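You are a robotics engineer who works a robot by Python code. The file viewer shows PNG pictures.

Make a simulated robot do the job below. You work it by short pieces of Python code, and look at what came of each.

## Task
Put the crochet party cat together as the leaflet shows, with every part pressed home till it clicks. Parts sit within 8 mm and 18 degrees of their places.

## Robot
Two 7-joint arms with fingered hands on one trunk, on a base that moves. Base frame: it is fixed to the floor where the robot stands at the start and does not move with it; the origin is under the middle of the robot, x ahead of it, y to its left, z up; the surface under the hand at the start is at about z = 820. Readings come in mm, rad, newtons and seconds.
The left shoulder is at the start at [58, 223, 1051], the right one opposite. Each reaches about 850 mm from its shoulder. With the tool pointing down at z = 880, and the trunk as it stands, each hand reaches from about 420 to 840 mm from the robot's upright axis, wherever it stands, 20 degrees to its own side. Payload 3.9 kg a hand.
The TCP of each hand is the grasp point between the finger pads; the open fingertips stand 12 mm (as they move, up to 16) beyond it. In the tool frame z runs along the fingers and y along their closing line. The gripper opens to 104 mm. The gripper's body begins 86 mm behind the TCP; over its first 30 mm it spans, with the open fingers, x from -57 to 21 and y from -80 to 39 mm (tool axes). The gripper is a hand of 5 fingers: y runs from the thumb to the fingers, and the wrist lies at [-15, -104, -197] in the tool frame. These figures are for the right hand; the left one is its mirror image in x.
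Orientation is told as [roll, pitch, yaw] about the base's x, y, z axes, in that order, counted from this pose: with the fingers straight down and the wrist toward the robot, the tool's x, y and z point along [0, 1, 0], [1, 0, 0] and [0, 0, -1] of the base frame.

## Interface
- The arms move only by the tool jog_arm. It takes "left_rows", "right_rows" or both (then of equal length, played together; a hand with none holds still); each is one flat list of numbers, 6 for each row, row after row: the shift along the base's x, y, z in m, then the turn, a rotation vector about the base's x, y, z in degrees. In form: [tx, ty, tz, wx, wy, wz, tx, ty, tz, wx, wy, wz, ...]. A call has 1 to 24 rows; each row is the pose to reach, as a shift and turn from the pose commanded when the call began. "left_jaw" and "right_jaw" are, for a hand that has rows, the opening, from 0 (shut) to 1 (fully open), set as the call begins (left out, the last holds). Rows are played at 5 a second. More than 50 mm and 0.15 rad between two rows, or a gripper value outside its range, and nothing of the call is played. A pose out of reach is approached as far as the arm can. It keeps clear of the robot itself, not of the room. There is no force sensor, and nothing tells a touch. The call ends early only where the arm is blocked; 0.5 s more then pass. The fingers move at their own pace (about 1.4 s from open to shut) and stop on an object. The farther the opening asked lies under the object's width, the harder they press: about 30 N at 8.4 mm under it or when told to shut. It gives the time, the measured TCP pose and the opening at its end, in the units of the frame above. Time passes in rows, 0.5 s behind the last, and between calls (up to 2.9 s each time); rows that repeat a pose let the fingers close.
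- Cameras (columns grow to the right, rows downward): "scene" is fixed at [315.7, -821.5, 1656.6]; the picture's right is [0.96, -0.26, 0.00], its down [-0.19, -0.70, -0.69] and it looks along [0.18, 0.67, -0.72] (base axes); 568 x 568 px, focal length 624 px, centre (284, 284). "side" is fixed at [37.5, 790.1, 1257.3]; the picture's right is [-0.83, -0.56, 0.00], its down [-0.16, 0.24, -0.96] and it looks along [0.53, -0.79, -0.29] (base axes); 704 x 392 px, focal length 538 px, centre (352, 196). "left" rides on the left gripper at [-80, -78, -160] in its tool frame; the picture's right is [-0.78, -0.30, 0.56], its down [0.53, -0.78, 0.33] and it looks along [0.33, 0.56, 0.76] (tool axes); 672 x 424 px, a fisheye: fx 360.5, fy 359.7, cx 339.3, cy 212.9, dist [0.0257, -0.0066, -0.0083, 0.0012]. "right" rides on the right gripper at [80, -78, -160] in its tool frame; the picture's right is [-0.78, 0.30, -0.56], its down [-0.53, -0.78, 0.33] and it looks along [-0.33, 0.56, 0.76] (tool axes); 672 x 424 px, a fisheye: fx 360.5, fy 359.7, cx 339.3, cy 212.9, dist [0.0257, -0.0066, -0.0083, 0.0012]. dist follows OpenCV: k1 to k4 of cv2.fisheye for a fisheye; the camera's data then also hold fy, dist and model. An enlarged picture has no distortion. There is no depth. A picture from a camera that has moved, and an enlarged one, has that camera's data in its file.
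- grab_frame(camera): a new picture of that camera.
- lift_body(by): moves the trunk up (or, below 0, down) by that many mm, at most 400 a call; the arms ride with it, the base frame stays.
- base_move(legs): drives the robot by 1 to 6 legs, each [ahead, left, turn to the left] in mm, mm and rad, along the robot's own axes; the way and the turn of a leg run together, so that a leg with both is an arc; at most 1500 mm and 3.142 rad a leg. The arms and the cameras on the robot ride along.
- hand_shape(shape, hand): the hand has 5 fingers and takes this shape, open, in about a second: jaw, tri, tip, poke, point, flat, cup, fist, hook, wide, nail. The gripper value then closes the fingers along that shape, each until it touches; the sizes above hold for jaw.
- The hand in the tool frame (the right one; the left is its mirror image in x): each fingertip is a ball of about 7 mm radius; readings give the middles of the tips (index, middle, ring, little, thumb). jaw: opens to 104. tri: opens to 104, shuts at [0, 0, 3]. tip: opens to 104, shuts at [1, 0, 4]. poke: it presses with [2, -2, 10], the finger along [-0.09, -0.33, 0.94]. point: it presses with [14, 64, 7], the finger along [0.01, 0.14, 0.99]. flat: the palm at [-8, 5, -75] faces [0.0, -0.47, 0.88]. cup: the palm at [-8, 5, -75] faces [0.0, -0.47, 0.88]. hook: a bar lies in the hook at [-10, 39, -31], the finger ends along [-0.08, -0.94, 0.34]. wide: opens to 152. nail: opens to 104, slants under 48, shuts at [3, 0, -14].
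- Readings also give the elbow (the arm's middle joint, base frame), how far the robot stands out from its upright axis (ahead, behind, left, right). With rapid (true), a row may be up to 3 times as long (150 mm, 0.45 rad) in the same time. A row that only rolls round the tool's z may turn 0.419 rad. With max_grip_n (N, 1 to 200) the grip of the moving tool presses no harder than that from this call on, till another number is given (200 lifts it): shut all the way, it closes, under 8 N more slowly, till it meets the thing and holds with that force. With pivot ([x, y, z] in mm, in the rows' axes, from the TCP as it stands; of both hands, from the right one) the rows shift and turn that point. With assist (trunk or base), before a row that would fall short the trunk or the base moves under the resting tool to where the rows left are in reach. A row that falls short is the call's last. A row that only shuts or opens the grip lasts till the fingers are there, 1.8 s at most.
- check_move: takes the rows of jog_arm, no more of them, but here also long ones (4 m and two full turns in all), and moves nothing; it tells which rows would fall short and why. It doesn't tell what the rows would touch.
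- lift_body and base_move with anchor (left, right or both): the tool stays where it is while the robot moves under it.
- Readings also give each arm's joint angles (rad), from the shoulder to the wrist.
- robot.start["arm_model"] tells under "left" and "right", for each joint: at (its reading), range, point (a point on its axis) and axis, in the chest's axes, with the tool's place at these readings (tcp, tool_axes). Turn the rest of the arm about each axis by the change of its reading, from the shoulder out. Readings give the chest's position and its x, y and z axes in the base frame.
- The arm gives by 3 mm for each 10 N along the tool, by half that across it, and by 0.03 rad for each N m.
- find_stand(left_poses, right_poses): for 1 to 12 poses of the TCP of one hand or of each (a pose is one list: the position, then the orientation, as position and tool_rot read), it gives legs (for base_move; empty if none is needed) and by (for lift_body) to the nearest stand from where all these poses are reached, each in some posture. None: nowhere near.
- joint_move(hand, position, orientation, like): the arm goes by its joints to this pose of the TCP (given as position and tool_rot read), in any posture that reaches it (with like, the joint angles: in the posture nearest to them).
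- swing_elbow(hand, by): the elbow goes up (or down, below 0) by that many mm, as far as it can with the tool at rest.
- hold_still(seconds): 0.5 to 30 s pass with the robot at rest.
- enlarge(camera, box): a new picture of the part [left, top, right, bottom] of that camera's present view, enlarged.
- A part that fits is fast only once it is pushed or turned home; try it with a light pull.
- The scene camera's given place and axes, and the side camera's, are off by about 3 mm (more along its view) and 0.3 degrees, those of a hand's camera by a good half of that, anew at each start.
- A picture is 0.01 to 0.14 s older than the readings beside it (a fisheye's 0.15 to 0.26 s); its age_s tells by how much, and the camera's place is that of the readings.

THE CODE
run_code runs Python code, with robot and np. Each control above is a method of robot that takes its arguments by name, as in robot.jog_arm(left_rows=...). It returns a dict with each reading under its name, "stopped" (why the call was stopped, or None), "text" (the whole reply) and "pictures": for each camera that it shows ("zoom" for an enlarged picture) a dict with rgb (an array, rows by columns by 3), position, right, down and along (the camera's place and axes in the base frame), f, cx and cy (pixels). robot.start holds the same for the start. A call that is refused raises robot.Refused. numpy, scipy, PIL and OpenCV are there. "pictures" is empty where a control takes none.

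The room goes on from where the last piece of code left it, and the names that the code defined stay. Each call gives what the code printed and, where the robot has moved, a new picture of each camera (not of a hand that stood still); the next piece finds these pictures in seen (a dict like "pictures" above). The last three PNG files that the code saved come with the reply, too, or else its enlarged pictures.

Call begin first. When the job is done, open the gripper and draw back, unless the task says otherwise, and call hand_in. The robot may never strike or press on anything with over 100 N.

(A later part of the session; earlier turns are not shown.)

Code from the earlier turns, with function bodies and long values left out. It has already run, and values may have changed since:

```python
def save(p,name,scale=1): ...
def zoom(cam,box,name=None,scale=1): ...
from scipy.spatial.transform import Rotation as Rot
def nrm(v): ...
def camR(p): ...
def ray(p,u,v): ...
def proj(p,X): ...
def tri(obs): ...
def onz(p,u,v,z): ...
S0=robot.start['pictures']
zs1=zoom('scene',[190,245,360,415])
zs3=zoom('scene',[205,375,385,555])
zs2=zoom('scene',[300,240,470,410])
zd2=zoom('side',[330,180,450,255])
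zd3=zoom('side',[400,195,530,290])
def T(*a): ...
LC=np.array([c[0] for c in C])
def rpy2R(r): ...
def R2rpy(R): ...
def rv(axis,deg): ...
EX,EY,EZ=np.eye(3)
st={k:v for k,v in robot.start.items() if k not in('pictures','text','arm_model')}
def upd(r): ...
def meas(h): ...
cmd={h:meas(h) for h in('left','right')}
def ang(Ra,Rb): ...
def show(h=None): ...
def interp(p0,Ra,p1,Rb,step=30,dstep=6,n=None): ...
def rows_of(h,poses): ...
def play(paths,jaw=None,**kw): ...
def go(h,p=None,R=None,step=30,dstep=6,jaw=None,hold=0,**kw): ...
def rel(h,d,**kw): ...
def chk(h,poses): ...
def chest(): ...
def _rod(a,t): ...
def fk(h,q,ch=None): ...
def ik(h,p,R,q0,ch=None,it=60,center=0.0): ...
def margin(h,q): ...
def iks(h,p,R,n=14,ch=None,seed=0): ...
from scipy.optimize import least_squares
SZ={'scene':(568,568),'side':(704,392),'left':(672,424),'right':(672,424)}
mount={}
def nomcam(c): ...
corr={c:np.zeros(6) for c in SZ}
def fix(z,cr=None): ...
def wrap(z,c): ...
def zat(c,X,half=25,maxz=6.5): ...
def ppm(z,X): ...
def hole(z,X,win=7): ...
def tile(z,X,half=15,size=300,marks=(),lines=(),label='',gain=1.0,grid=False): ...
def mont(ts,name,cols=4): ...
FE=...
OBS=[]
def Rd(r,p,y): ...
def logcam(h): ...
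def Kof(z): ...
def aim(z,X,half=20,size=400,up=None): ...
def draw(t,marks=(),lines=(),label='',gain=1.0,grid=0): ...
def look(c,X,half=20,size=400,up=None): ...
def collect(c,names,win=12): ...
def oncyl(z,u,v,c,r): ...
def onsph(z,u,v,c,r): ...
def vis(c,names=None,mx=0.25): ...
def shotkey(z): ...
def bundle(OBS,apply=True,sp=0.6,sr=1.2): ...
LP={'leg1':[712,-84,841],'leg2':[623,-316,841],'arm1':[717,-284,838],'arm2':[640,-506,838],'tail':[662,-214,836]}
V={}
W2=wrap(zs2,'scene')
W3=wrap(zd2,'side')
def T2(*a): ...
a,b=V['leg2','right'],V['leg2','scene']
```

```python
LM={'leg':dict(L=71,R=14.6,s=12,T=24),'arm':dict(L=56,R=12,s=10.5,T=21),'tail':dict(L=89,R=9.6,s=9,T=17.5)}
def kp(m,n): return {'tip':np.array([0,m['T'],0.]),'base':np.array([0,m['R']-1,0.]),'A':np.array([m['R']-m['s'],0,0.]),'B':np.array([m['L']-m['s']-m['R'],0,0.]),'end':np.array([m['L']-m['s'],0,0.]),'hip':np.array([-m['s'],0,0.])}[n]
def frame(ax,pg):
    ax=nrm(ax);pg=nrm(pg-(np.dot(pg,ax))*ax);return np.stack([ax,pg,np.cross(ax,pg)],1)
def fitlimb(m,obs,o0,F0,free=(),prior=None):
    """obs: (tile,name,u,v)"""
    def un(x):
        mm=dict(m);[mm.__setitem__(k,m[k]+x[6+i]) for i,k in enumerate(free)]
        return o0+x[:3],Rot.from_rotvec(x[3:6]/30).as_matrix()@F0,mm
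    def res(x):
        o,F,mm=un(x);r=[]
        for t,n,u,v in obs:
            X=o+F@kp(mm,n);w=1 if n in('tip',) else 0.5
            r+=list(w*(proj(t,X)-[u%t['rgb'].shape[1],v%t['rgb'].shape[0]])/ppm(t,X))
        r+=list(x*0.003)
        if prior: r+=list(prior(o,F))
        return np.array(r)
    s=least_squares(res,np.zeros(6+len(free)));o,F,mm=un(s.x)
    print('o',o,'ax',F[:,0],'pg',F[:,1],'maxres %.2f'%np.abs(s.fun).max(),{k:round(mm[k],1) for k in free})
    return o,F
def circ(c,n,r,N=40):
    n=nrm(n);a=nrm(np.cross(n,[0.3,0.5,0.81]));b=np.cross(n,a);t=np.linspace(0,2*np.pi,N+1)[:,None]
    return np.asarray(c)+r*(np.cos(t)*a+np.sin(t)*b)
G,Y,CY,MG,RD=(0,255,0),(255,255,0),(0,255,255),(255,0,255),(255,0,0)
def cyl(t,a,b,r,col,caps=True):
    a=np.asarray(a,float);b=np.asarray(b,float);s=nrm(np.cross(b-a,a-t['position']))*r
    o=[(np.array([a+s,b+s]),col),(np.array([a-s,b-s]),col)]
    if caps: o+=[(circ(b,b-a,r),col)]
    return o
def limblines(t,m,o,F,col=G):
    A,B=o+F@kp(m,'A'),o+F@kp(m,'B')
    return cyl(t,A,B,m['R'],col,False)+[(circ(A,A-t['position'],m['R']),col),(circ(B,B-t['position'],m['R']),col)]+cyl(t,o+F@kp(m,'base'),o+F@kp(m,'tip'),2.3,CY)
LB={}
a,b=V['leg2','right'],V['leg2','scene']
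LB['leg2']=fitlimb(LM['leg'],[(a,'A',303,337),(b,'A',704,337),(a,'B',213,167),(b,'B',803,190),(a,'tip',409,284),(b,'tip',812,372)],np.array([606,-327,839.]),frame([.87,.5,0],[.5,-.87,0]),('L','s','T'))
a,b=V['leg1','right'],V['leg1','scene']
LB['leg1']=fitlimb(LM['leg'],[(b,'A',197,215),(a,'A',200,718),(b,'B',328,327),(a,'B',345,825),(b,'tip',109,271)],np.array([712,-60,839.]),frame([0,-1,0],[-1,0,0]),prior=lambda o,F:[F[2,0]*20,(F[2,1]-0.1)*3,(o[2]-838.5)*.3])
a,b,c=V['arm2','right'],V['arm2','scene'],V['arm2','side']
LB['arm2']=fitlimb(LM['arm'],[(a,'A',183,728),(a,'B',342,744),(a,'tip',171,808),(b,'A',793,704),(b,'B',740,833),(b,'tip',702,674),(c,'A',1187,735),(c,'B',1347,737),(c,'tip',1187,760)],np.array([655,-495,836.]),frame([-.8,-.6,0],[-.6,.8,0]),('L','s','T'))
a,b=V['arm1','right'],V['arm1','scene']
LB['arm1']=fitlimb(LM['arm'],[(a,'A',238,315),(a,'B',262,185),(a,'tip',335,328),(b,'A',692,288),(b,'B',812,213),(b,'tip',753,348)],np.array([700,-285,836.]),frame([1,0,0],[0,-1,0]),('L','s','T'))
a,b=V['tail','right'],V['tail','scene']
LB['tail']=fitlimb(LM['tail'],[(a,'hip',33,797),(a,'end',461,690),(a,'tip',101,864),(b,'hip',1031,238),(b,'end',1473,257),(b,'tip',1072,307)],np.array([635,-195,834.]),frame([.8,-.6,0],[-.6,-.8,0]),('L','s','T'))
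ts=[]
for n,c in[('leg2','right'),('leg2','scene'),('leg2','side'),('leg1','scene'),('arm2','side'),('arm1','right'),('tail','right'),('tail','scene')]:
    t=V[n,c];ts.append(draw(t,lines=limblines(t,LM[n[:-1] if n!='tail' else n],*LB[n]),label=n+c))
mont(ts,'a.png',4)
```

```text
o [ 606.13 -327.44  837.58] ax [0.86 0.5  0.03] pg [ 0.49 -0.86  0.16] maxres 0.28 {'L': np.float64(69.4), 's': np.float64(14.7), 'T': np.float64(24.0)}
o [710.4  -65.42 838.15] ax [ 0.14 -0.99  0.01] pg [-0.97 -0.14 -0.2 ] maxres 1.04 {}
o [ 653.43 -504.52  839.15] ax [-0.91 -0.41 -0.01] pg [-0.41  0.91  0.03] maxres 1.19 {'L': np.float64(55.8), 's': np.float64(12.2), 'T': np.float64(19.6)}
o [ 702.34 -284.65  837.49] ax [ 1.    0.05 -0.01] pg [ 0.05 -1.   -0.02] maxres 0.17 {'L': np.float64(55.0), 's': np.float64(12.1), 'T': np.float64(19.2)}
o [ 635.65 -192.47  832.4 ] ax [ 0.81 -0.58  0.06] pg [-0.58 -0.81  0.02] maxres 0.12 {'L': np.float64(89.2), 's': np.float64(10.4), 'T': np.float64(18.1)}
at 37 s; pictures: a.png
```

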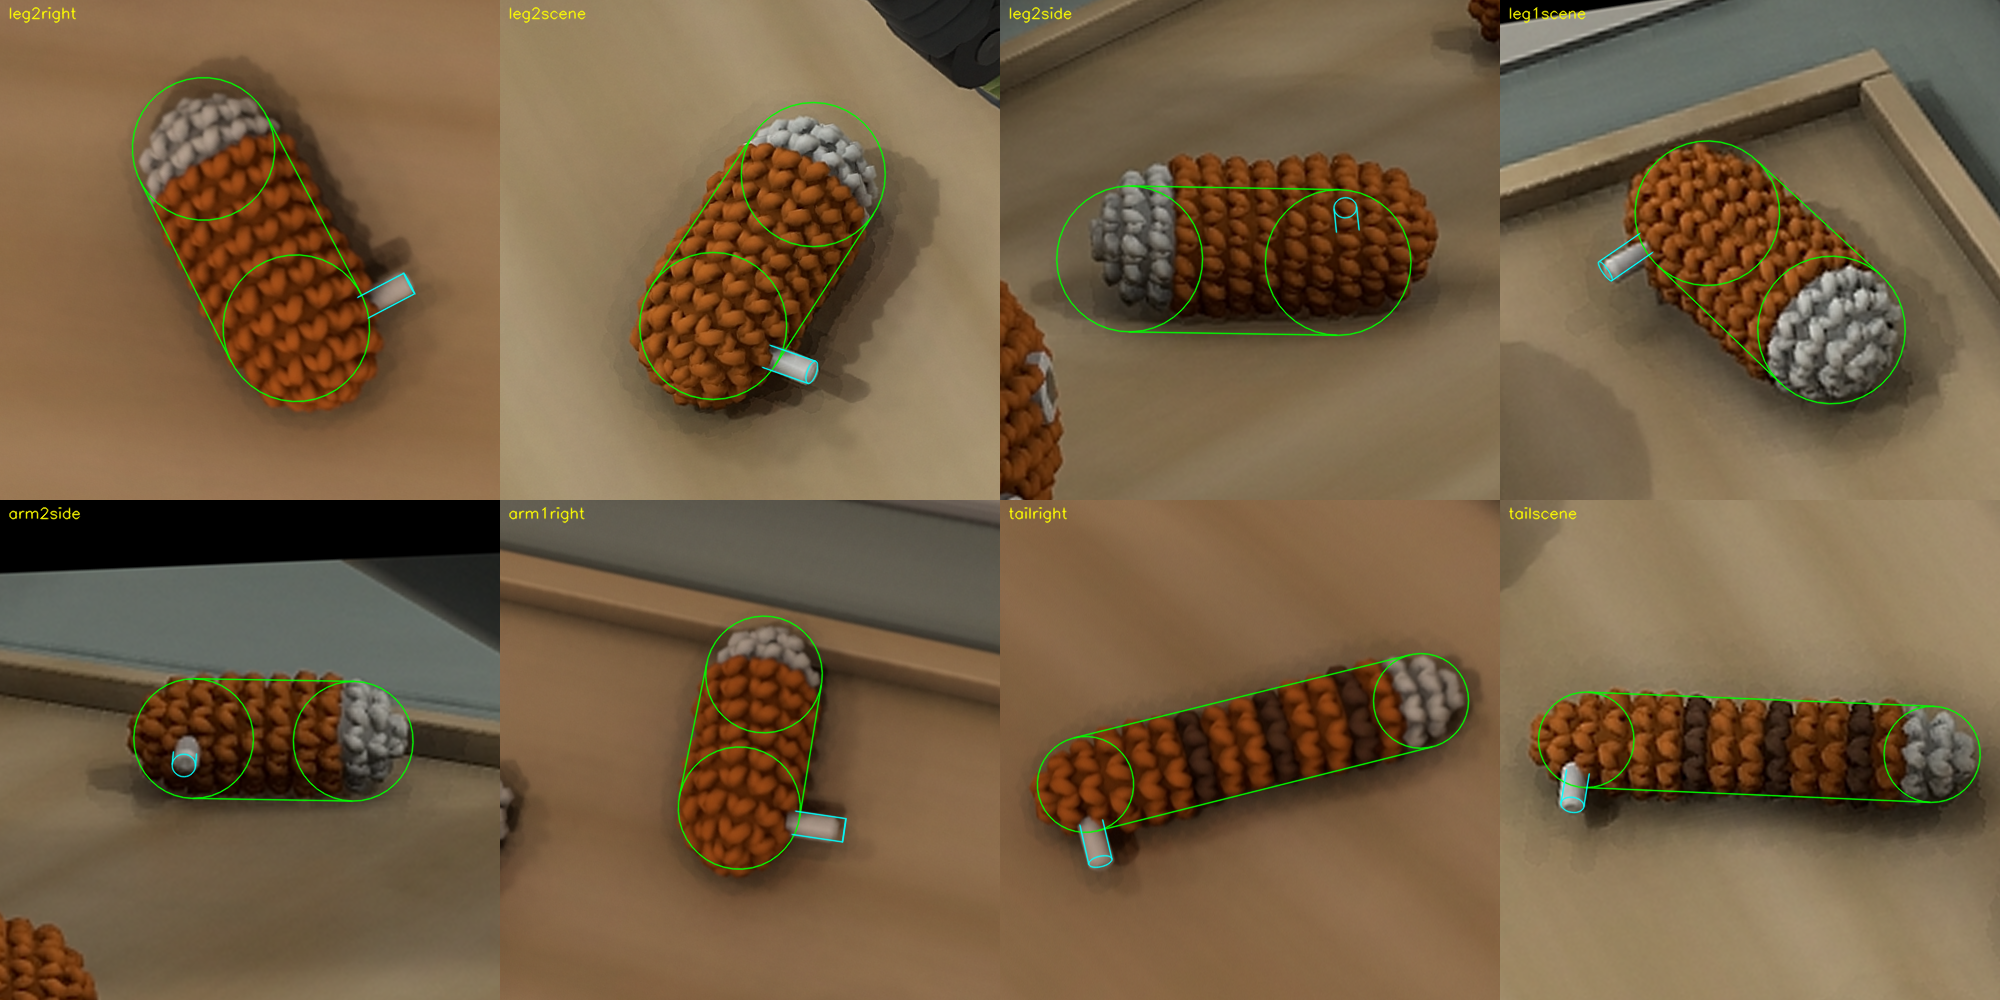

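```python
LM={'leg':dict(L=69.5,R=15.8,s=14.7,T=24),'arm':dict(L=55.5,R=12.2,s=12,T=19.5),'tail':dict(L=89,R=9.8,s=10.2,T=18)}
flat=lambda z:(lambda o,F:[F[2,0]*30,F[2,1]*10,(o[2]-z)*.2])
a,b,c=V['leg2','right'],V['leg2','scene'],V['leg2','side']
LB['leg2']=fitlimb(LM['leg'],[(a,'A',301,332),(b,'A',707,331),(a,'B',215,172),(b,'B',800,195),(a,'tip',409,284),(b,'tip',812,372),(c,'A',1358,236),(c,'B',1171,237)],*LB['leg2'],prior=flat(841.5))
a,b=V['leg1','right'],V['leg1','scene']
LB['leg1']=fitlimb(LM['leg'],[(b,'A',201,220),(a,'A',205,724),(b,'B',322,322),(a,'B',338,820),(b,'tip',109,271)],*LB['leg1'],prior=flat(841.5))
def handcaps(h,tips=None,gap=None,shape=None):
    s=1 if h=='right' else -1
    if tips is None and gap is None: tips=np.array(st[h+'_fingertips'],float)*[s,1,1]
    elif tips is None:
        g=gap/2+7.3;cur=[[-9,-4,-45],[-25,-8,-53],[-36,-9,-60]]
        tips=np.array({'jaw':[[6,g,3],[-11,g,4],[-28,g,0],[-43,g,-15]],'tri':[[8.5,g,3],[-8.5,g,4]]+cur[1:],'tip':[[0,g,3.5]]+cur}[shape]+[[0,-g,3]],float)
    C=[]
    for i,(kx,ky,kz) in enumerate([(12,24,-76),(-7,26,-76),(-25,24,-78),(-44,20,-82)]):
        K=np.array([kx,ky,kz],float);T=tips[i];Ls=np.array([44,28,18.])*(0.9 if i==3 else 1);d=np.linalg.norm(T-K)
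        ph=np.linspace(0,1.9,96);pts=np.stack([Ls[0]+Ls[1]*np.cos(ph)+Ls[2]*np.cos(1.75*ph),Ls[1]*np.sin(ph)+Ls[2]*np.sin(1.75*ph)],1)
        j=np.argmin(np.abs(np.linalg.norm(pts,axis=1)-d));f=ph[j];al=np.arctan2(pts[j,1],pts[j,0])
        e1=nrm(T-K);e2=nrm(np.cross([1,0,0],e1))
        dr=lambda t:np.cos(t-al)*e1+np.sin(t-al)*e2
        P1=K+Ls[0]*dr(0);P2=P1+Ls[1]*dr(f)
        C+=[(K,P1,10.5,'f%d'%i),(P1,P2,9,'f%d'%i),(P2,T,7.5,'t%d'%i)]
    T=tips[4];K=np.array([2,-33,-85.]);P1=np.array([1,-22+0.5*T[1],-48.]);P2=T+nrm(P1-T)*22
    C+=[(K,P1,17,'th'),(P1,P2,11,'th'),(P2,T,8,'t4')]
    A=lambda *a:np.array(a,float)
    C+=[(A(4,22,-82),A(-42,18,-86),17,'palm'),(A(2,-8,-102),A(-38,-8,-102),21,'palm'),(A(-4,-38,-116),A(-30,-38,-116),27,'palm'),(A(-15,-56,-134),A(-15,-76,-160),38,'wr'),(A(-15,-104,-197),A(-15,-104,-197.1),56,'wr'),(A(84,-84,-170),A(84,-84,-170.1),26,'cam'),(A(84,-84,-170),A(0,-85,-165),10,'cam')]
    return [(a*[s,1,1],b*[s,1,1],r,n) for a,b,r,n in C]
def worldcaps(h,p=None,R=None,q=None,ch=None,**kw):
    if p is None: p,R=meas(h);q=st[h+'_joint angles']
    C=[(p+R@a,p+R@b,r,n) for a,b,r,n in handcaps(h,**kw)]
    if q is not None:
        _,_,P,_=fk(h,q,ch);C+=[(P[3],P[5],48,'fore'),(P[3],P[3]+.1,72,'elbow'),(P[1],P[3],55,'upper')]
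    return C
def caplines(t,C,col=G):
    L=[]
    for a,b,r,n in C:
        if n in('fore','elbow','upper'): continue
        L+=cyl(t,a,b,r,col,False)+[(circ(b,b-t['position'],r),col)]
    return L
go('right',[520,-150,1020],Rd(0,0,0),hold=1)
ts=[]
for h,c in[('right','scene'),('right','left'),('left','side'),('right','side')]:
    p,R=meas(h);t=look(c,p+R@[0,-40,-90],150,600,EZ)
    if t is not None: ts.append(draw(t,lines=caplines(t,worldcaps(h)),gain=1.6,label=h+' from '+c))
mont(ts,'a.png',2)
```

```text
o [ 604.9  -328.24  842.46] ax [0.86 0.52 0.  ] pg [ 0.52 -0.86  0.01] maxres 0.94 {}
o [707.94 -71.4  841.27] ax [ 0.18 -0.98  0.  ] pg [-0.98 -0.18 -0.02] maxres 0.51 {}
at 40 s; pictures: scene, right, side, a.png
```

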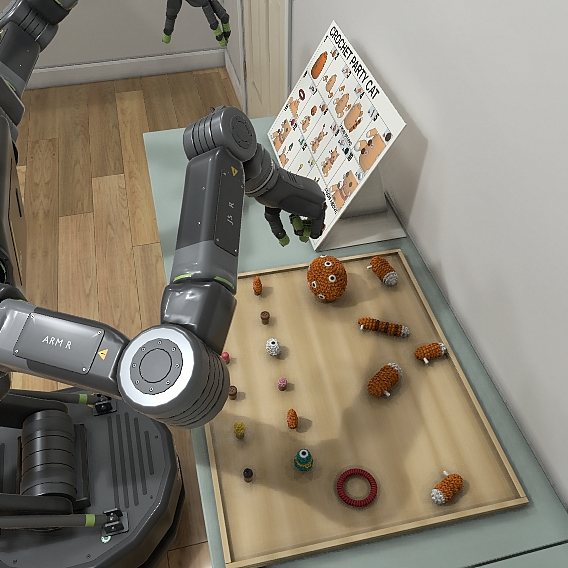

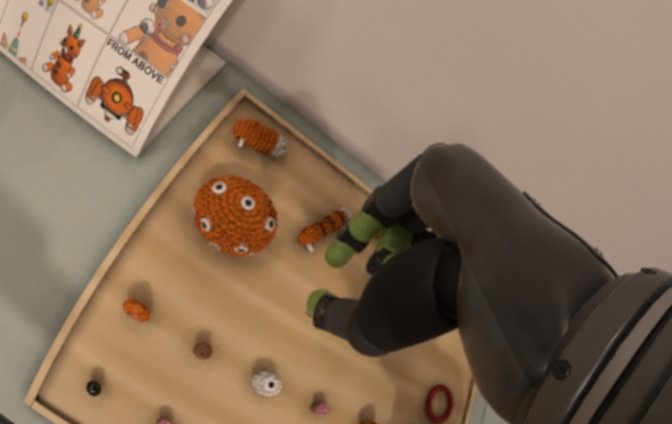

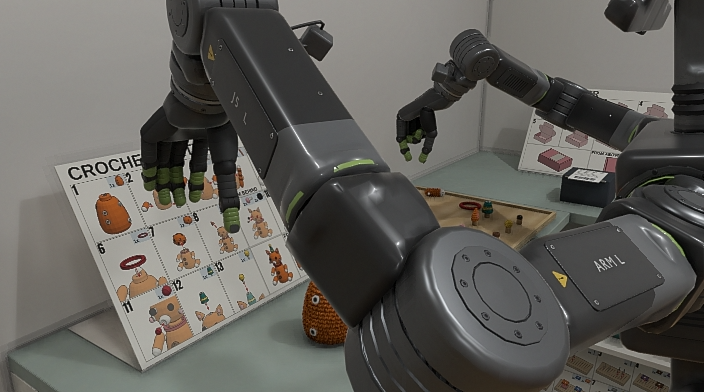

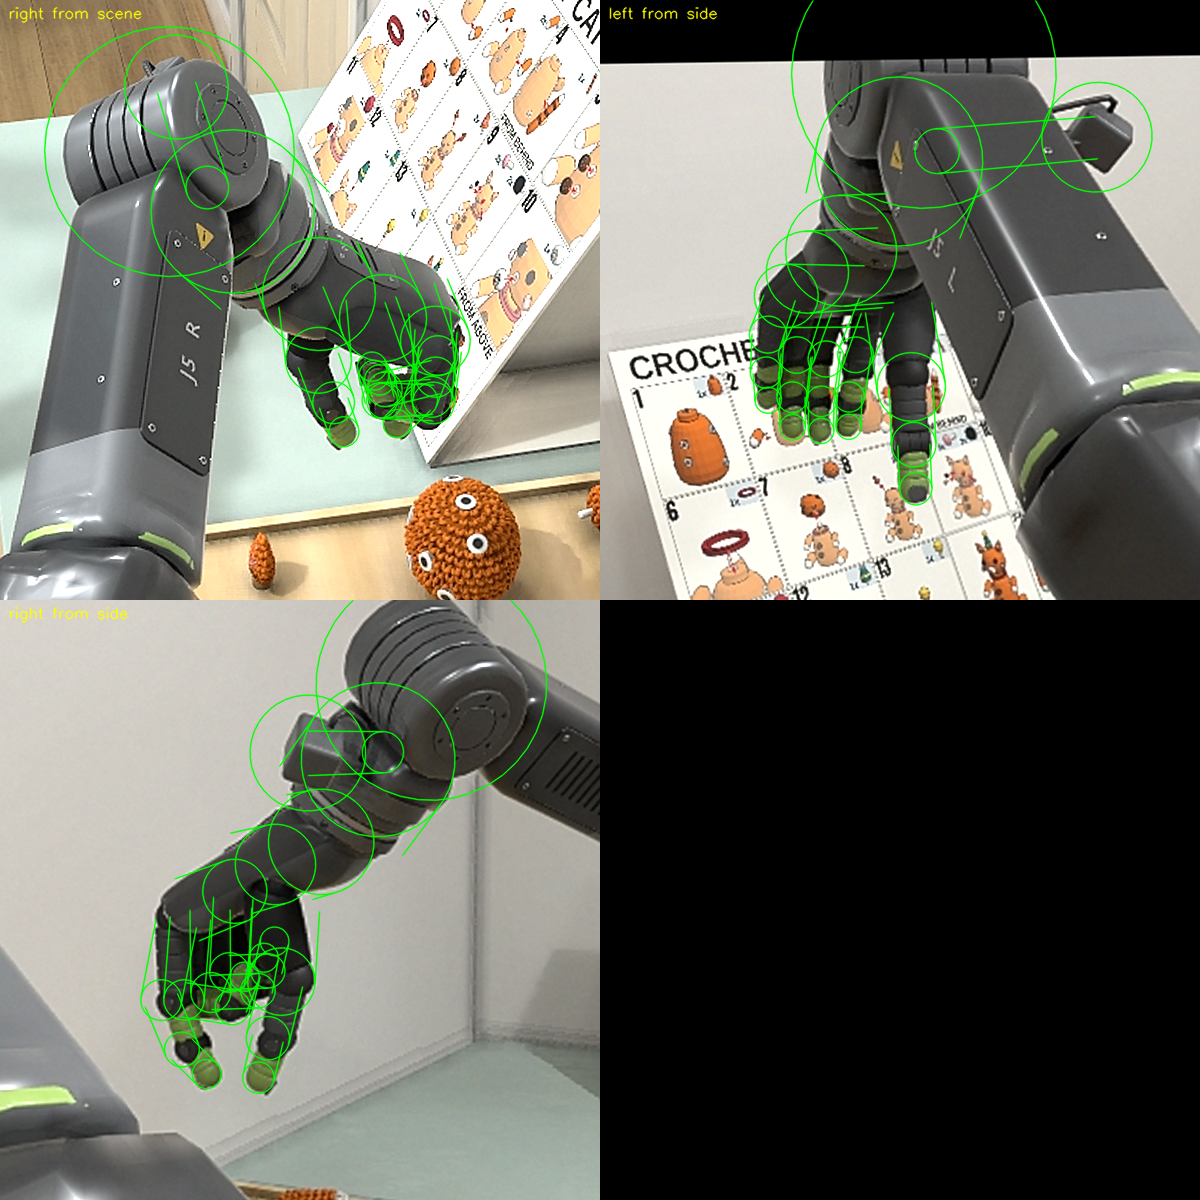

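```python
a=wrap(zs1,'scene');b=wrap(zd3,'side');c3=wrap(zs3,'scene');k=1.6
def T3(*x): return tri([(p,u/k,v/k) for p,u,v in x])[0]
SP={'btn1':T3((a,401,370),(b,342,324)),'btn2':T3((a,224,773),(b,769,250)),'eye1':T3((a,124,260),(b,474,476)),'chk1':T3((a,155,418),(b,582,397)),'nose':T3((a,188,588),(b,680,324)),'chk2':T3((a,493,729),(b,543,209)),'ear1':T3((a,357,170),(b,230,330)),'ear2':T3((c3,436,175),(b,636,90)),'muz':FE['muz'],'hat':FE['hat'],'pom':onz(c3,174/k,268/k,849),'eye2':onz(c3,217/k,494/k,845.3),'ring':onz(c3,767/k,568/k,830)}
for n in SP: print(n,SP[n])
W2c=wrap(zs2,'scene');scw=wrap(S0['scene'],'scene')
TR=np.array([onz(scw,u,v,838) for u,v in[(183,282),(400,249),(528,500),(228,567)]]);print(TR)
LC=LC+[4,-2.5,0]
BODY=dict(p=np.array([468.2,208.1,820.]),R=rv(EZ,180-1.55))  # columns: forward, left, up
PROF=np.array([[0,30],[4,36],[10,40],[20,42.5],[30,42.5],[40,41],[55,38.5],[65,36.5],[73,34],[82,29.5],[88,23],[91,15.5],[101,15]])
def segd(X,a,b):
    d=b-a;t=np.clip((X-a)@d/max(d@d,1e-9),0,1);return np.linalg.norm(X-a-t[:,None]*d,axis=1)
OBJ={}   # name -> list of capsules in the world
for n,p in SP.items():
    if n=='ring': OBJ[n]=[(q,q+.01,5) for q in circ(p,EZ,22,16)]
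    else:
        r={'muz':14,'hat':14,'ear1':13,'ear2':13}.get(n,8);OBJ[n]=[(np.array([p[0],p[1],826.]),p-[0,0,r-(1 if n[:3] in('btn','muz','hat','ear') else 7)],r)]
OBJ['head']=[(np.array([592.6,-109.4,871.]),np.array([592.6,-109.4,871.1]),41)]
def setlimb(n):
    m=LM[n.rstrip('12')];o,F=LB[n];OBJ[n]=[(o+F@kp(m,'A'),o+F@kp(m,'B'),m['R'])]
for n in LB: setlimb(n)
CAT={}  # capsules in the body frame
def sdfs(X):
    D={}
    fx=X[:,0]-(318+0.026*X[:,1]);dz=X[:,2]-820;e=np.stack([-fx,X[:,1]-525,dz],1)
    D['table']=np.linalg.norm(np.maximum(e,0),axis=1)+np.minimum(e.max(1),0)
    D['wall']=(806+0.045*X[:,1])-X[:,0]
    u=nrm(TR[1]-TR[0]);v=nrm(TR[3]-TR[0]);Y=X-TR[0];Lu=np.linalg.norm(TR[1]-TR[0]);Lv=np.linalg.norm(TR[3]-TR[0])
    e=np.stack([np.abs(Y@u-Lu/2)-Lu/2,np.abs(Y@v-Lv/2)-Lv/2,X[:,2]-826],1);D['tray']=np.linalg.norm(np.maximum(e,0),axis=1)+np.minimum(e.max(1),0)
    cen=TR.mean(0);In=TR+np.array([nrm(cen-t)*5 for t in TR])-[0,0,3.5]
    D['rim']=np.min([segd(X,In[i],In[(i+1)%4]) for i in range(4)],0)-4.5
    u=nrm(LC[3]-LC[2]);v=nrm(LC[1]-LC[2]);w=np.cross(u,v);Y=X-LC[2]
    e=np.stack([np.abs(Y@u-209)-209,np.abs(Y@v-149)-149,np.abs(Y@w)-2],1);D['leaflet']=np.linalg.norm(np.maximum(e,0),axis=1)
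    for n,C in OBJ.items(): D[n]=np.min([segd(X,a,b)-r for a,b,r in C],0)
    Y=(X-BODY['p'])@BODY['R'];rz=np.stack([np.hypot(Y[:,0],Y[:,1]),Y[:,2],0*Y[:,2]],1)
    pr=np.array([[0,0,0]]+[[r,z,0] for z,r in PROF]+[[0,101,0]],float)
    d=np.min([segd(rz,pr[i],pr[i+1]) for i in range(len(pr)-1)],0)
    D['body']=np.where((rz[:,0]<np.interp(Y[:,2],PROF[:,0],PROF[:,1],left=0,right=0)),-d,d)
    for n,C in CAT.items(): D['cat_'+n]=np.min([segd(Y,a,b)-r for a,b,r in C],0)
    return D
def balls(C):
    X=[];r=[];nm=[]
    for a,b,rr,n in C:
        k=int(np.linalg.norm(b-a)/(rr*0.6))+2
        X+=list(np.linspace(a,b,k));r+=[rr]*k;nm+=[n]*k
    return np.array(X),np.array(r),nm
def clear(C,other=None,skip=(),top=5):
    X,r,nm=balls(C);D=sdfs(X);o=[]
    if other is not None: D['OTHER']=np.min([segd(X,a,b)-rr for a,b,rr,n in other],0)
    for n,d in D.items():
        if n in skip: continue
        i=np.argmin(d-r);o.append((round(float(d[i]-r[i]),1),n,nm[i]))
    return sorted(o)[:top]
OH={'left':'right','right':'left'}
def plan(h,way,skip=(),other=True,**kw):
    """clearance along straight moves through the poses, with my own IK"""
    q=np.array(st[h+'_joint angles']);p0,Ra=cmd[h];oc=worldcaps(OH[h]) if other is True else other
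    for p,R in way:
        p=np.asarray(p,float);worst={};okall=True;mg=9
        for pp,RR in interp(p0,Ra,p,R,25,10):
            q,ok=ik(h,pp,RR,q,it=15);okall&=ok;mg=min(mg,margin(h,q))
            for d,n,w in clear(worldcaps(h,pp,RR,q,**kw),oc,skip,8):
                if n not in worst or d<worst[n][0]: worst[n]=(d,n,w)
        print(h,p,'ik',okall,'mg %.2f'%mg,sorted(worst.values())[:4]);p0,Ra=p,R
    print(chk(h,[(np.asarray(p,float),R) for p,R in way]).split('\n')[0])
    return q
def toolR(z,y):
    z=nrm(z);y=nrm(y-np.dot(y,z)*z);return np.stack([np.cross(y,z),y,z],1)
# candidate poses for the left leg
for tilt,rl,yl in[(35,50,0),(35,45,-15),(40,55,0)]:
    Rr=rv(EY,-8)@Rd(tilt,0,0);pr=np.array([447,147,841.])-3*Rr[:,2]
    Rl=Rd(-rl,0,yl);pl=BODY['p']+[0,0,42]-3*Rl[:,2]
    qr=iks('right',pr,Rr,4);ql=iks('left',pl,Rl,4)
    Cr=worldcaps('right',pr,Rr,qr[0],gap=67,shape='tri');Cl=worldcaps('left',pl,Rl,ql[0],gap=83,shape='jaw')
    print(qr[0],ql[0]);print(clear(Cr,Cl));print(clear(Cl))
```

```text
btn1 [ 470.74 -143.16  848.85]
btn2 [ 383.9  -279.07  848.69]
eye1 [394.18 -69.05 845.17]
chk1 [ 390.84 -139.04  845.06]
nose [ 387.29 -208.63  845.74]
chk2 [ 463.52 -282.71  845.59]
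ear1 [473.61 -72.56 870.05]
ear2 [ 458.99 -350.86  870.1 ]
muz [ 467.2  -213.36  856.56]
hat [ 456.69 -423.08  869.7 ]
pom [ 380.37 -348.4   849.  ]
eye2 [ 376.83 -418.81  845.3 ]
ring [ 520.75 -472.84  830.  ]
[[ 347.02  -19.52  838.  ]
 [ 764.26  -41.21  838.  ]
 [ 739.41 -554.96  838.  ]
 [ 323.89 -533.74  838.  ]]
[ 1.06  0.18 -1.24  2.02  0.23 -1.39  1.68] [ 0.44  1.2  -0.36  2.08 -1.66  0.69 -2.33]
[(-33.1, 'rim', 'elbow'), (-23.6, 'tray', 'elbow'), (-21.8, 'table', 'elbow'), (-3.3, 'btn2', 'elbow'), (7.3, 'body', 't0')]
[(-0.4, 'body', 't1'), (13.1, 'table', 't3'), (84.3, 'leaflet', 'f2'), (224.1, 'rim', 't4'), (225.4, 'tray', 't4')]
[ 1.06  0.18 -1.24  2.02  0.23 -1.39  1.68] [ 0.93  1.26 -0.86  1.93  1.88 -0.75  0.36]
[(-33.1, 'rim', 'elbow'), (-23.6, 'tray', 'elbow'), (-21.8, 'table', 'elbow'), (-3.3, 'btn2', 'elbow'), (7.3, 'body', 't0')]
[(-0.2, 'body', 't1'), (16.8, 'table', 't2'), (74.9, 'leaflet', 'f3'), (213.4, 'rim', 't0'), (214.4, 'tray', 't0')]
[ 0.96  0.2  -1.16  2.03  0.19 -1.31  1.63] [ 0.31  1.11 -0.21  2.05 -1.59  0.72 -2.42]
[(-40.9, 'table', 'elbow'), (-29.5, 'rim', 'elbow'), (-26.8, 'tray', 'elbow'), (7.8, 'body', 't0'), (11.4, 'btn2', 'elbow')]
[(-0.6, 'body', 't1'), (9.6, 'table', 't3'), (83.5, 'leaflet', 'f2'), (224.1, 'rim', 't4'), (225.4, 'tray', 't4')]
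at 40 s; pictures: none, as the robot has not moved
```

```python
def resync(*hs):
    for h in hs or('left','right'): cmd[h]=meas(h)
def carry(f):
    c0=chest();r=upd(f());c1=chest();resync();return r
r=carry(lambda:robot.lift_body(by=150));print(r['text'])
def shape(h,s,gap=None):
    upd(robot.hand_shape(shape=s,hand=h))
    if gap is not None: go(h,jaw=gap/104)
shape('right','tri',50)
print(st['right_fingertips'])
o,F=LB['leg2'];m=LM['leg'];mid=o+F[:,0]*(m['L']/2-m['s']);print(mid)
Rg=toolR(-EZ,-F[:,1]*-1);print(np.degrees(R2rpy(Rg)))
q=plan('right',[(mid+[0,0,130],Rg),(mid+[0,0,4],Rg)],gap=50,shape='tri')
```

```text
clock: 42.2
left_position: [468.4, 422.9, 1230.1]
left_tool_rot: [-0.004, -0.005, -0.35]
left_finger_gap: 103.4
left_shape: jaw
left_fingertips: [[-6.3, 57.4, 2.9], [10.6, 58.9, 3.9], [27.9, 59.9, -0.1], [42.9, 57.4, -18.7], [-0.1, -59.6, 2.2]]
left_joint angles: [1.407, 1.133, -0.607, 1.529, 1.456, -1.716, -0.037]
left_elbow: [162.8, 515.0, 1212.4]
right_position: [519.3, -149.4, 1169.5]
right_tool_rot: [-0.001, -0.002, 0.0]
right_finger_gap: 15.4
right_shape: tip
right_fingertips: [[-0.2, 14.0, 3.9], [-9.2, -3.9, -47.0], [-24.7, -7.4, -54.7], [-36.5, -7.9, -61.6], [-0.6, -15.7, 3.2]]
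right_joint angles: [1.442, 0.572, -0.902, 1.78, 0.96, -1.829, 0.902]
right_elbow: [294.0, -388.5, 1196.2]
trunk travel left (down, up): [-335.0, 57.0]
robot x, y, heading: [-0.3, 1.6, -0.0]
stands out: [561.0, 343.0, 586.0, 464.0]
chest position: [-25.6, 1.8, 1223.8]
chest axes: [[0.9999, -0.0001, -0.0128], [0.0001, 1.0, -0.0013], [0.0128, 0.0013, 0.9999]]
[[8.6, 32.2, 4.5], [-9.1, 33.0, 4.1], [-24.7, -7.4, -54.7], [-36.1, -8.1, -61.4], [0.1, -32.7, 3.2]]
[ 622.05 -317.86  842.49]
[  0.     0.   -58.81]
right [ 622.05 -317.86  972.49] ik True mg 0.19 [(106.8, 'leg2', 't1'), (120.5, 'wall', 'cam'), (134.6, 'arm1', 't0'), (135.0, 'tray', 't1')]
right [ 622.05 -317.86  846.49] ik True mg 0.35 [(8.5, 'leg2', 't4'), (9.0, 'tray', 't1'), (15.0, 'table', 't1'), (60.4, 'arm1', 't0')]
every row is in reach
at 45 s; pictures: scene, right, left, side
```

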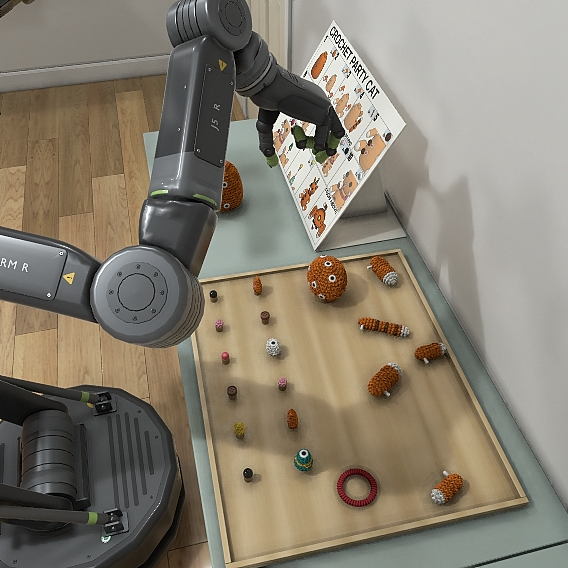

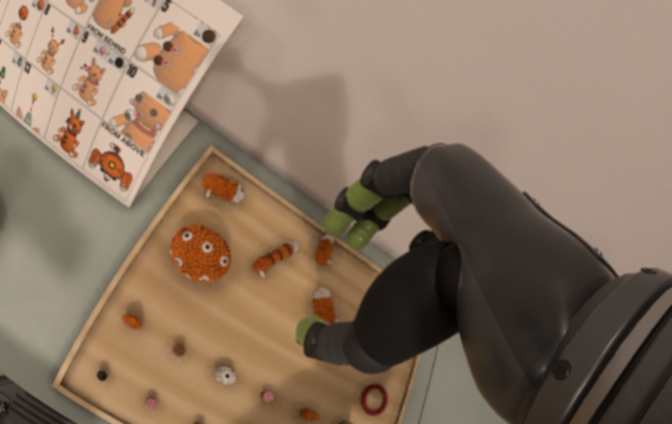

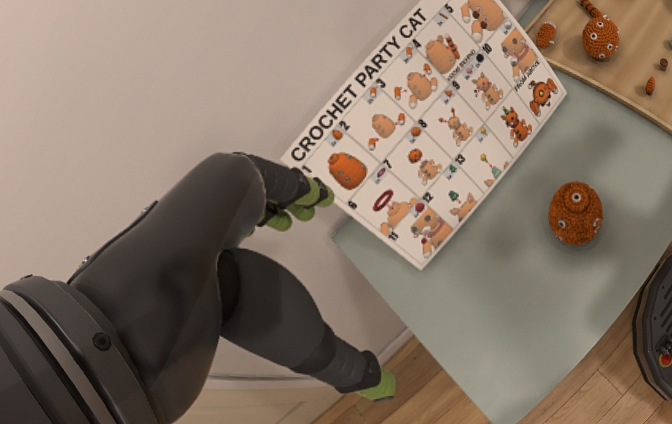

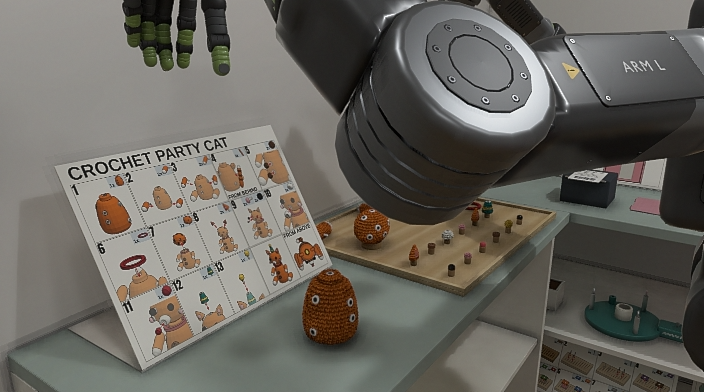

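```python
def look4(X,half=45,size=480,cams=('right','left','scene','side'),lines=None,name='a.png',gain=1.3,grid=50,cols=4):
    global TT
    TT={}
    for c in cams:
        t=look(c,X,half,size,EZ)
        if t is not None: TT[c]=t
    mont([draw(t,lines=lines(t) if lines else (),label=c,gain=gain,grid=grid) for c,t in TT.items()],name,cols)
    return TT
def tiplines(t,h,idx=(0,1,4)):
    p,R=meas(h);return [(circ(p+R@np.array(st[h+'_fingertips'][i]),p+R@np.array(st[h+'_fingertips'][i])-t['position'],7.3),MG) for i in idx]
gp=mid+F[:,0]*4
go('right',gp+[0,0,130],Rg);show('right');print(st['right_elbow'])
go('right',gp+[0,0,35],step=20);go('right',gp+[0,0,3],step=10,hold=1);show('right')
look4(mid,50,cams=('right','scene','side'),lines=lambda t:limblines(t,m,o,F)+tiplines(t,'right'));
```

```text
right p [ 623.7 -316.6  973.3] err [-1.77 -0.82  0.81] rerr [0.19 0.25 0.19] gap 49.6 q [ 1.25  0.55 -1.11  1.19  0.55 -1.69  1.48]
[290.7, -376.7, 1134.8]
right p [ 625.4 -315.4  847.8] err [-0.07  0.38  2.31] rerr [0.09 0.19 0.19] gap 49.6 q [ 1.08  0.47 -1.15  1.01  0.46 -1.44  1.56]
at 50 s; pictures: scene, right, side, a.png
```

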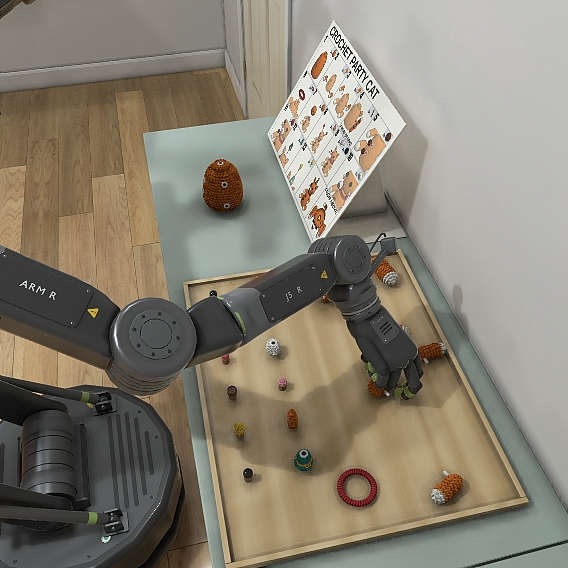

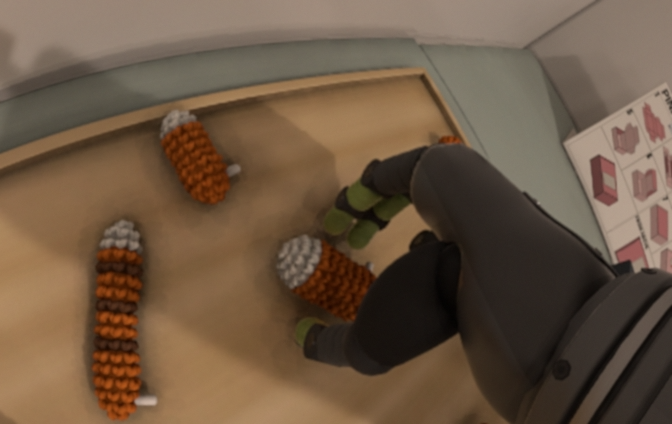

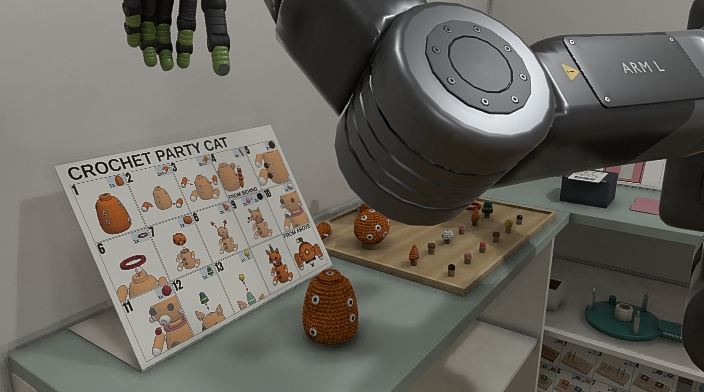

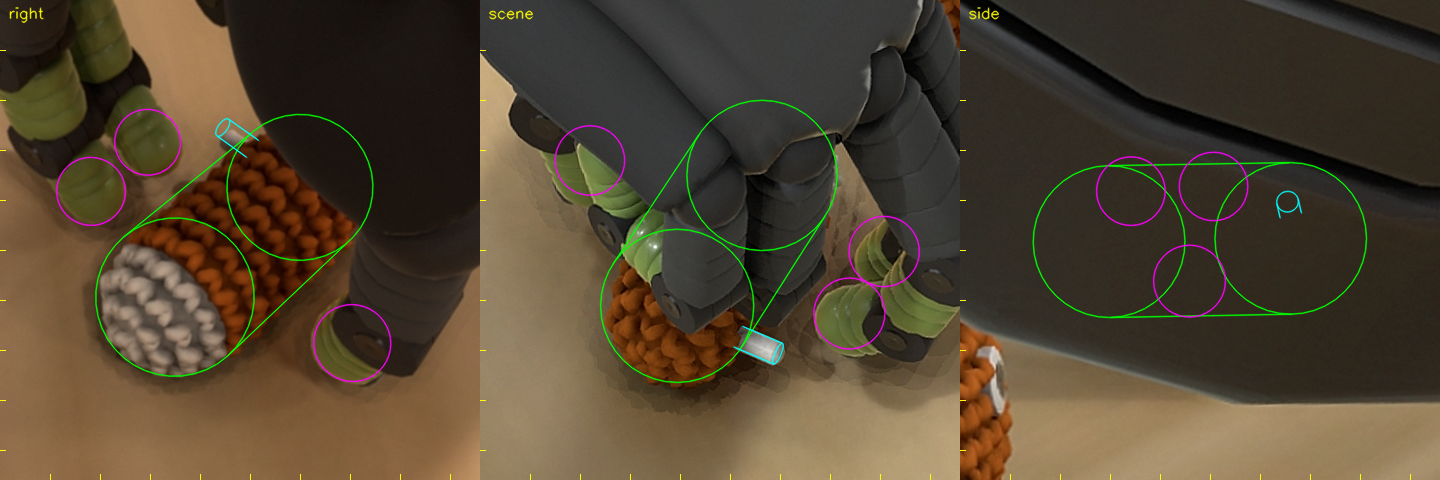

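```python
def grip(h,N=10,n=1):
    r=go(h,jaw=0,max_grip_n=N,hold=n-1);r=upd(robot.hold_still(seconds=0.5));print(h,'gap',st[h+'_finger_gap'],st[h+'_fingertips']);return r
def release(h,gap,**kw):
    r=go(h,jaw=gap/104,**kw);return r
HELD={}
def attach(h,o,F):
    p,R=meas(h);HELD[h]=(R.T@(o-p),R.T@F)
def held(h,pose=None):
    p,R=pose or meas(h);return p+R@HELD[h][0],R@HELD[h][1]
rel('right',[0,0,-2]);grip('right',12);show('right');attach('right',o,F)
rel('right',[0,0,20],step=8);rel('right',[0,0,90],step=25,hold=1);show('right');del OBJ['leg2']
look4(held('right')[0]+held('right')[1][:,0]*20,50,cams=('right','scene'),lines=lambda t:limblines(t,m,*held('right'))+tiplines(t,'right'));
```

```text
right gap 24.7 [[9.3, 17.3, 4.7], [-9.1, 17.6, 2.9], [-24.8, -7.1, -61.0], [-35.4, -6.9, -67.7], [0.4, -21.7, 2.9]]
right p [ 625.3 -315.6  844.2] err [-0.17  0.18  0.71] rerr [0.09 0.19 0.19] gap 24.7 q [ 1.08  0.47 -1.15  1.    0.46 -1.44  1.56]
right p [ 623.2 -315.3  954.1] err [-2.27  0.48  0.61] rerr [0.09 0.19 0.19] gap 24.6 q [ 1.22  0.54 -1.1   1.18  0.53 -1.66  1.49]
at 55 s; pictures: scene, right, side, a.png
```

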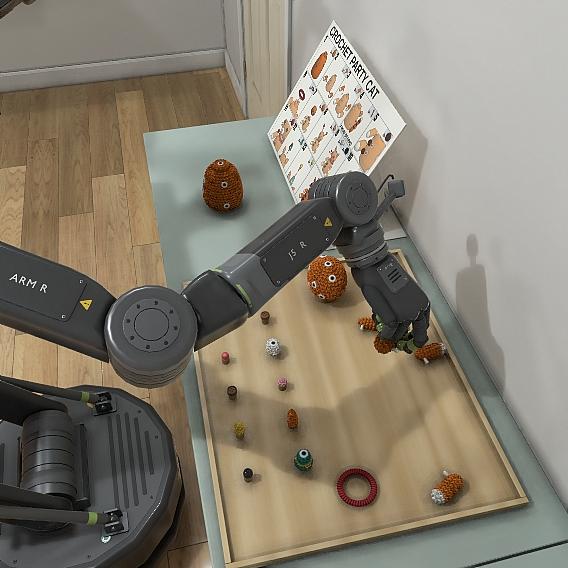

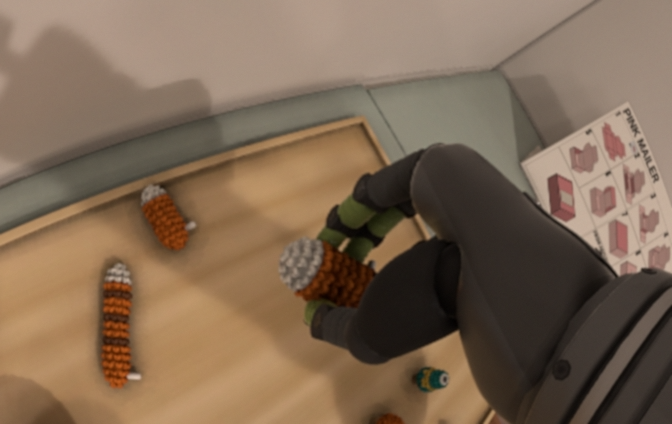

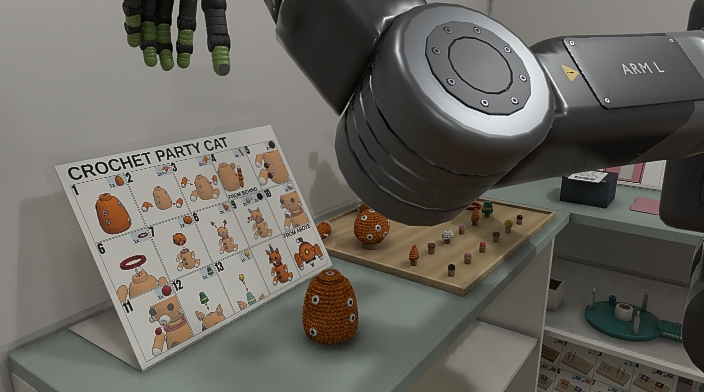

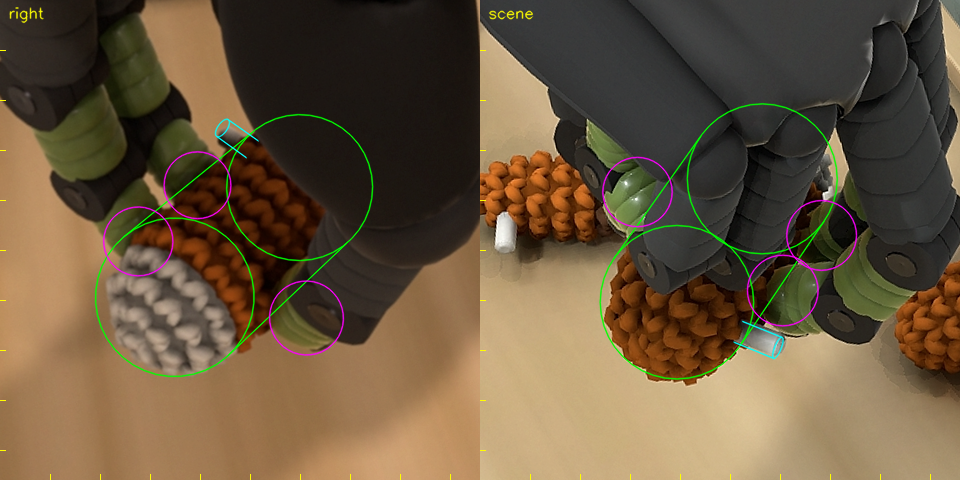

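```python
HELD['right']=(HELD['right'][0]+[0,-1.8,0],HELD['right'][1])
def toolfor(h,o,F):
    R=F@HELD[h][1].T;return o-R@HELD[h][0],R
Ft=frame([-1,0,0],[0,1,0]);pt,Rt=toolfor('right',np.array([468,95,835.]),Ft);print(pt,np.degrees(R2rpy(Rt)))
way=[([520,-200,1020],Rd(0,0,15)),([450,60,1000],Rt),(pt+[0,0,60],Rt),(pt,Rt)]
q=plan('right',way,gap=48,shape='tri')
```

```text
[444.    96.57 836.69] [-0.19  0.78 90.19]
right [ 520. -200. 1020.] ik True mg 0.38 [(120.4, 'head', 't0'), (121.6, 'arm1', 't0'), (124.3, 'tray', 't1'), (130.1, 'wall', 'f0')]
right [ 450.   60. 1000.] ik True mg 0.65 [(104.0, 'head', 't1'), (117.7, 'body', 'f1'), (126.4, 'ear1', 't4'), (152.4, 'muz', 't4')]
right [444.    96.57 896.69] ik True mg 0.60 [(29.9, 'body', 'f1'), (64.8, 'table', 't1'), (98.4, 'rim', 't4'), (104.1, 'tray', 't4')]
right [444.    96.57 836.69] ik True mg 0.57 [(4.8, 'table', 't1'), (16.2, 'body', 'f1'), (78.1, 'rim', 'th'), (80.6, 'tray', 'th')]
every row is in reach
at 55 s; pictures: scene, side
```

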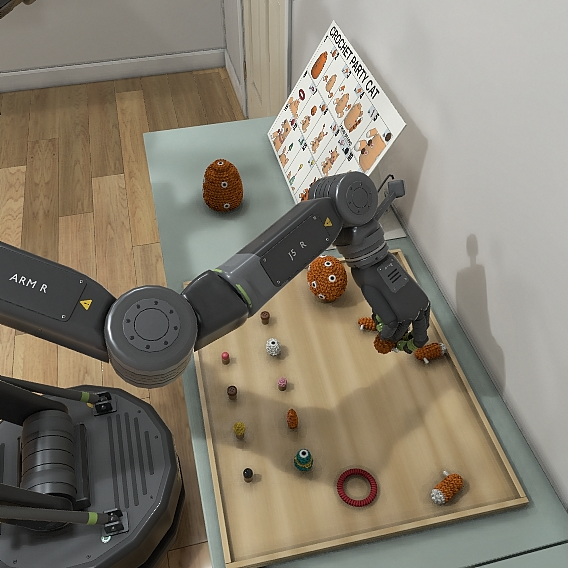

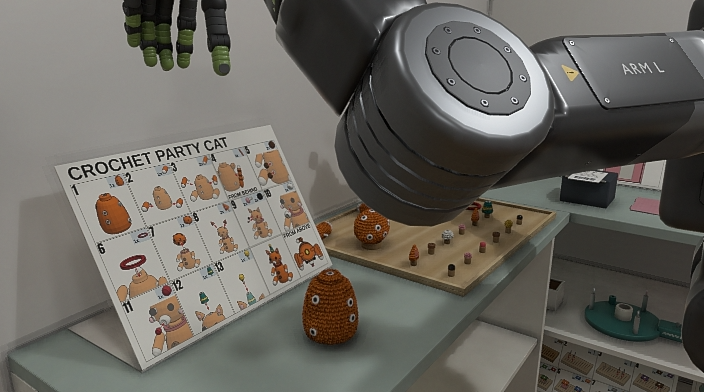

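```python
def run(h,way,**kw):
    ps=[];p0,Ra=cmd[h]
    for p,R in way:
        p=np.asarray(p,float);ps+=interp(p0,Ra,p,R,kw.get('step',30),kw.get('dstep',6));p0,Ra=p,R
    ps+=[ps[-1]]*kw.get('hold',0)
    return play({h:ps})
run('right',way[:3]);show('right');print(st['right_elbow'])
go('right',pt+[0,0,6],step=12)
for i in range(7):
    rel('right',[0,0,-1.5]);p,R=meas('right');print(cmd['right'][0][2].round(1),p-cmd['right'][0],fk('right',st['right_joint angles'])[0]-cmd['right'][0])
    if p[2]-cmd['right'][0][2]>3.2: break
look4(held('right')[0]+held('right')[1][:,0]*20,50,cams=('right','scene','left'),lines=lambda t:limblines(t,m,*held('right'))+tiplines(t,'right'));
```

```text
right p [443.5  95.6 897.4] err [-0.5  -0.97  0.71] rerr [-0.08  0.02  0.16] gap 24.0 q [ 1.11  0.2  -1.27  1.41  1.38 -1.11 -0.53]
[307.2, -271.0, 1076.8]
841.2 [-0.6   0.13  2.31] [-3.11  0.99  2.66]
839.7 [-0.6   0.13  1.11] [-2.42  1.08  2.61]
838.2 [-0.3  -0.17  2.51] [-3.39  1.22  2.72]
836.7 [-0.1  -0.67  1.51] [-3.11 -0.36  1.2 ]
835.2 [ 0.2  -0.67  2.51] [-2.81  0.09  2.01]
833.7 [-1.5  -0.77  2.31] [-0.68  1.42  4.1 ]
832.2 [-1.5  -0.37  3.41] [-0.95  1.96  4.65]
at 68 s; pictures: scene, right, side, a.png
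```

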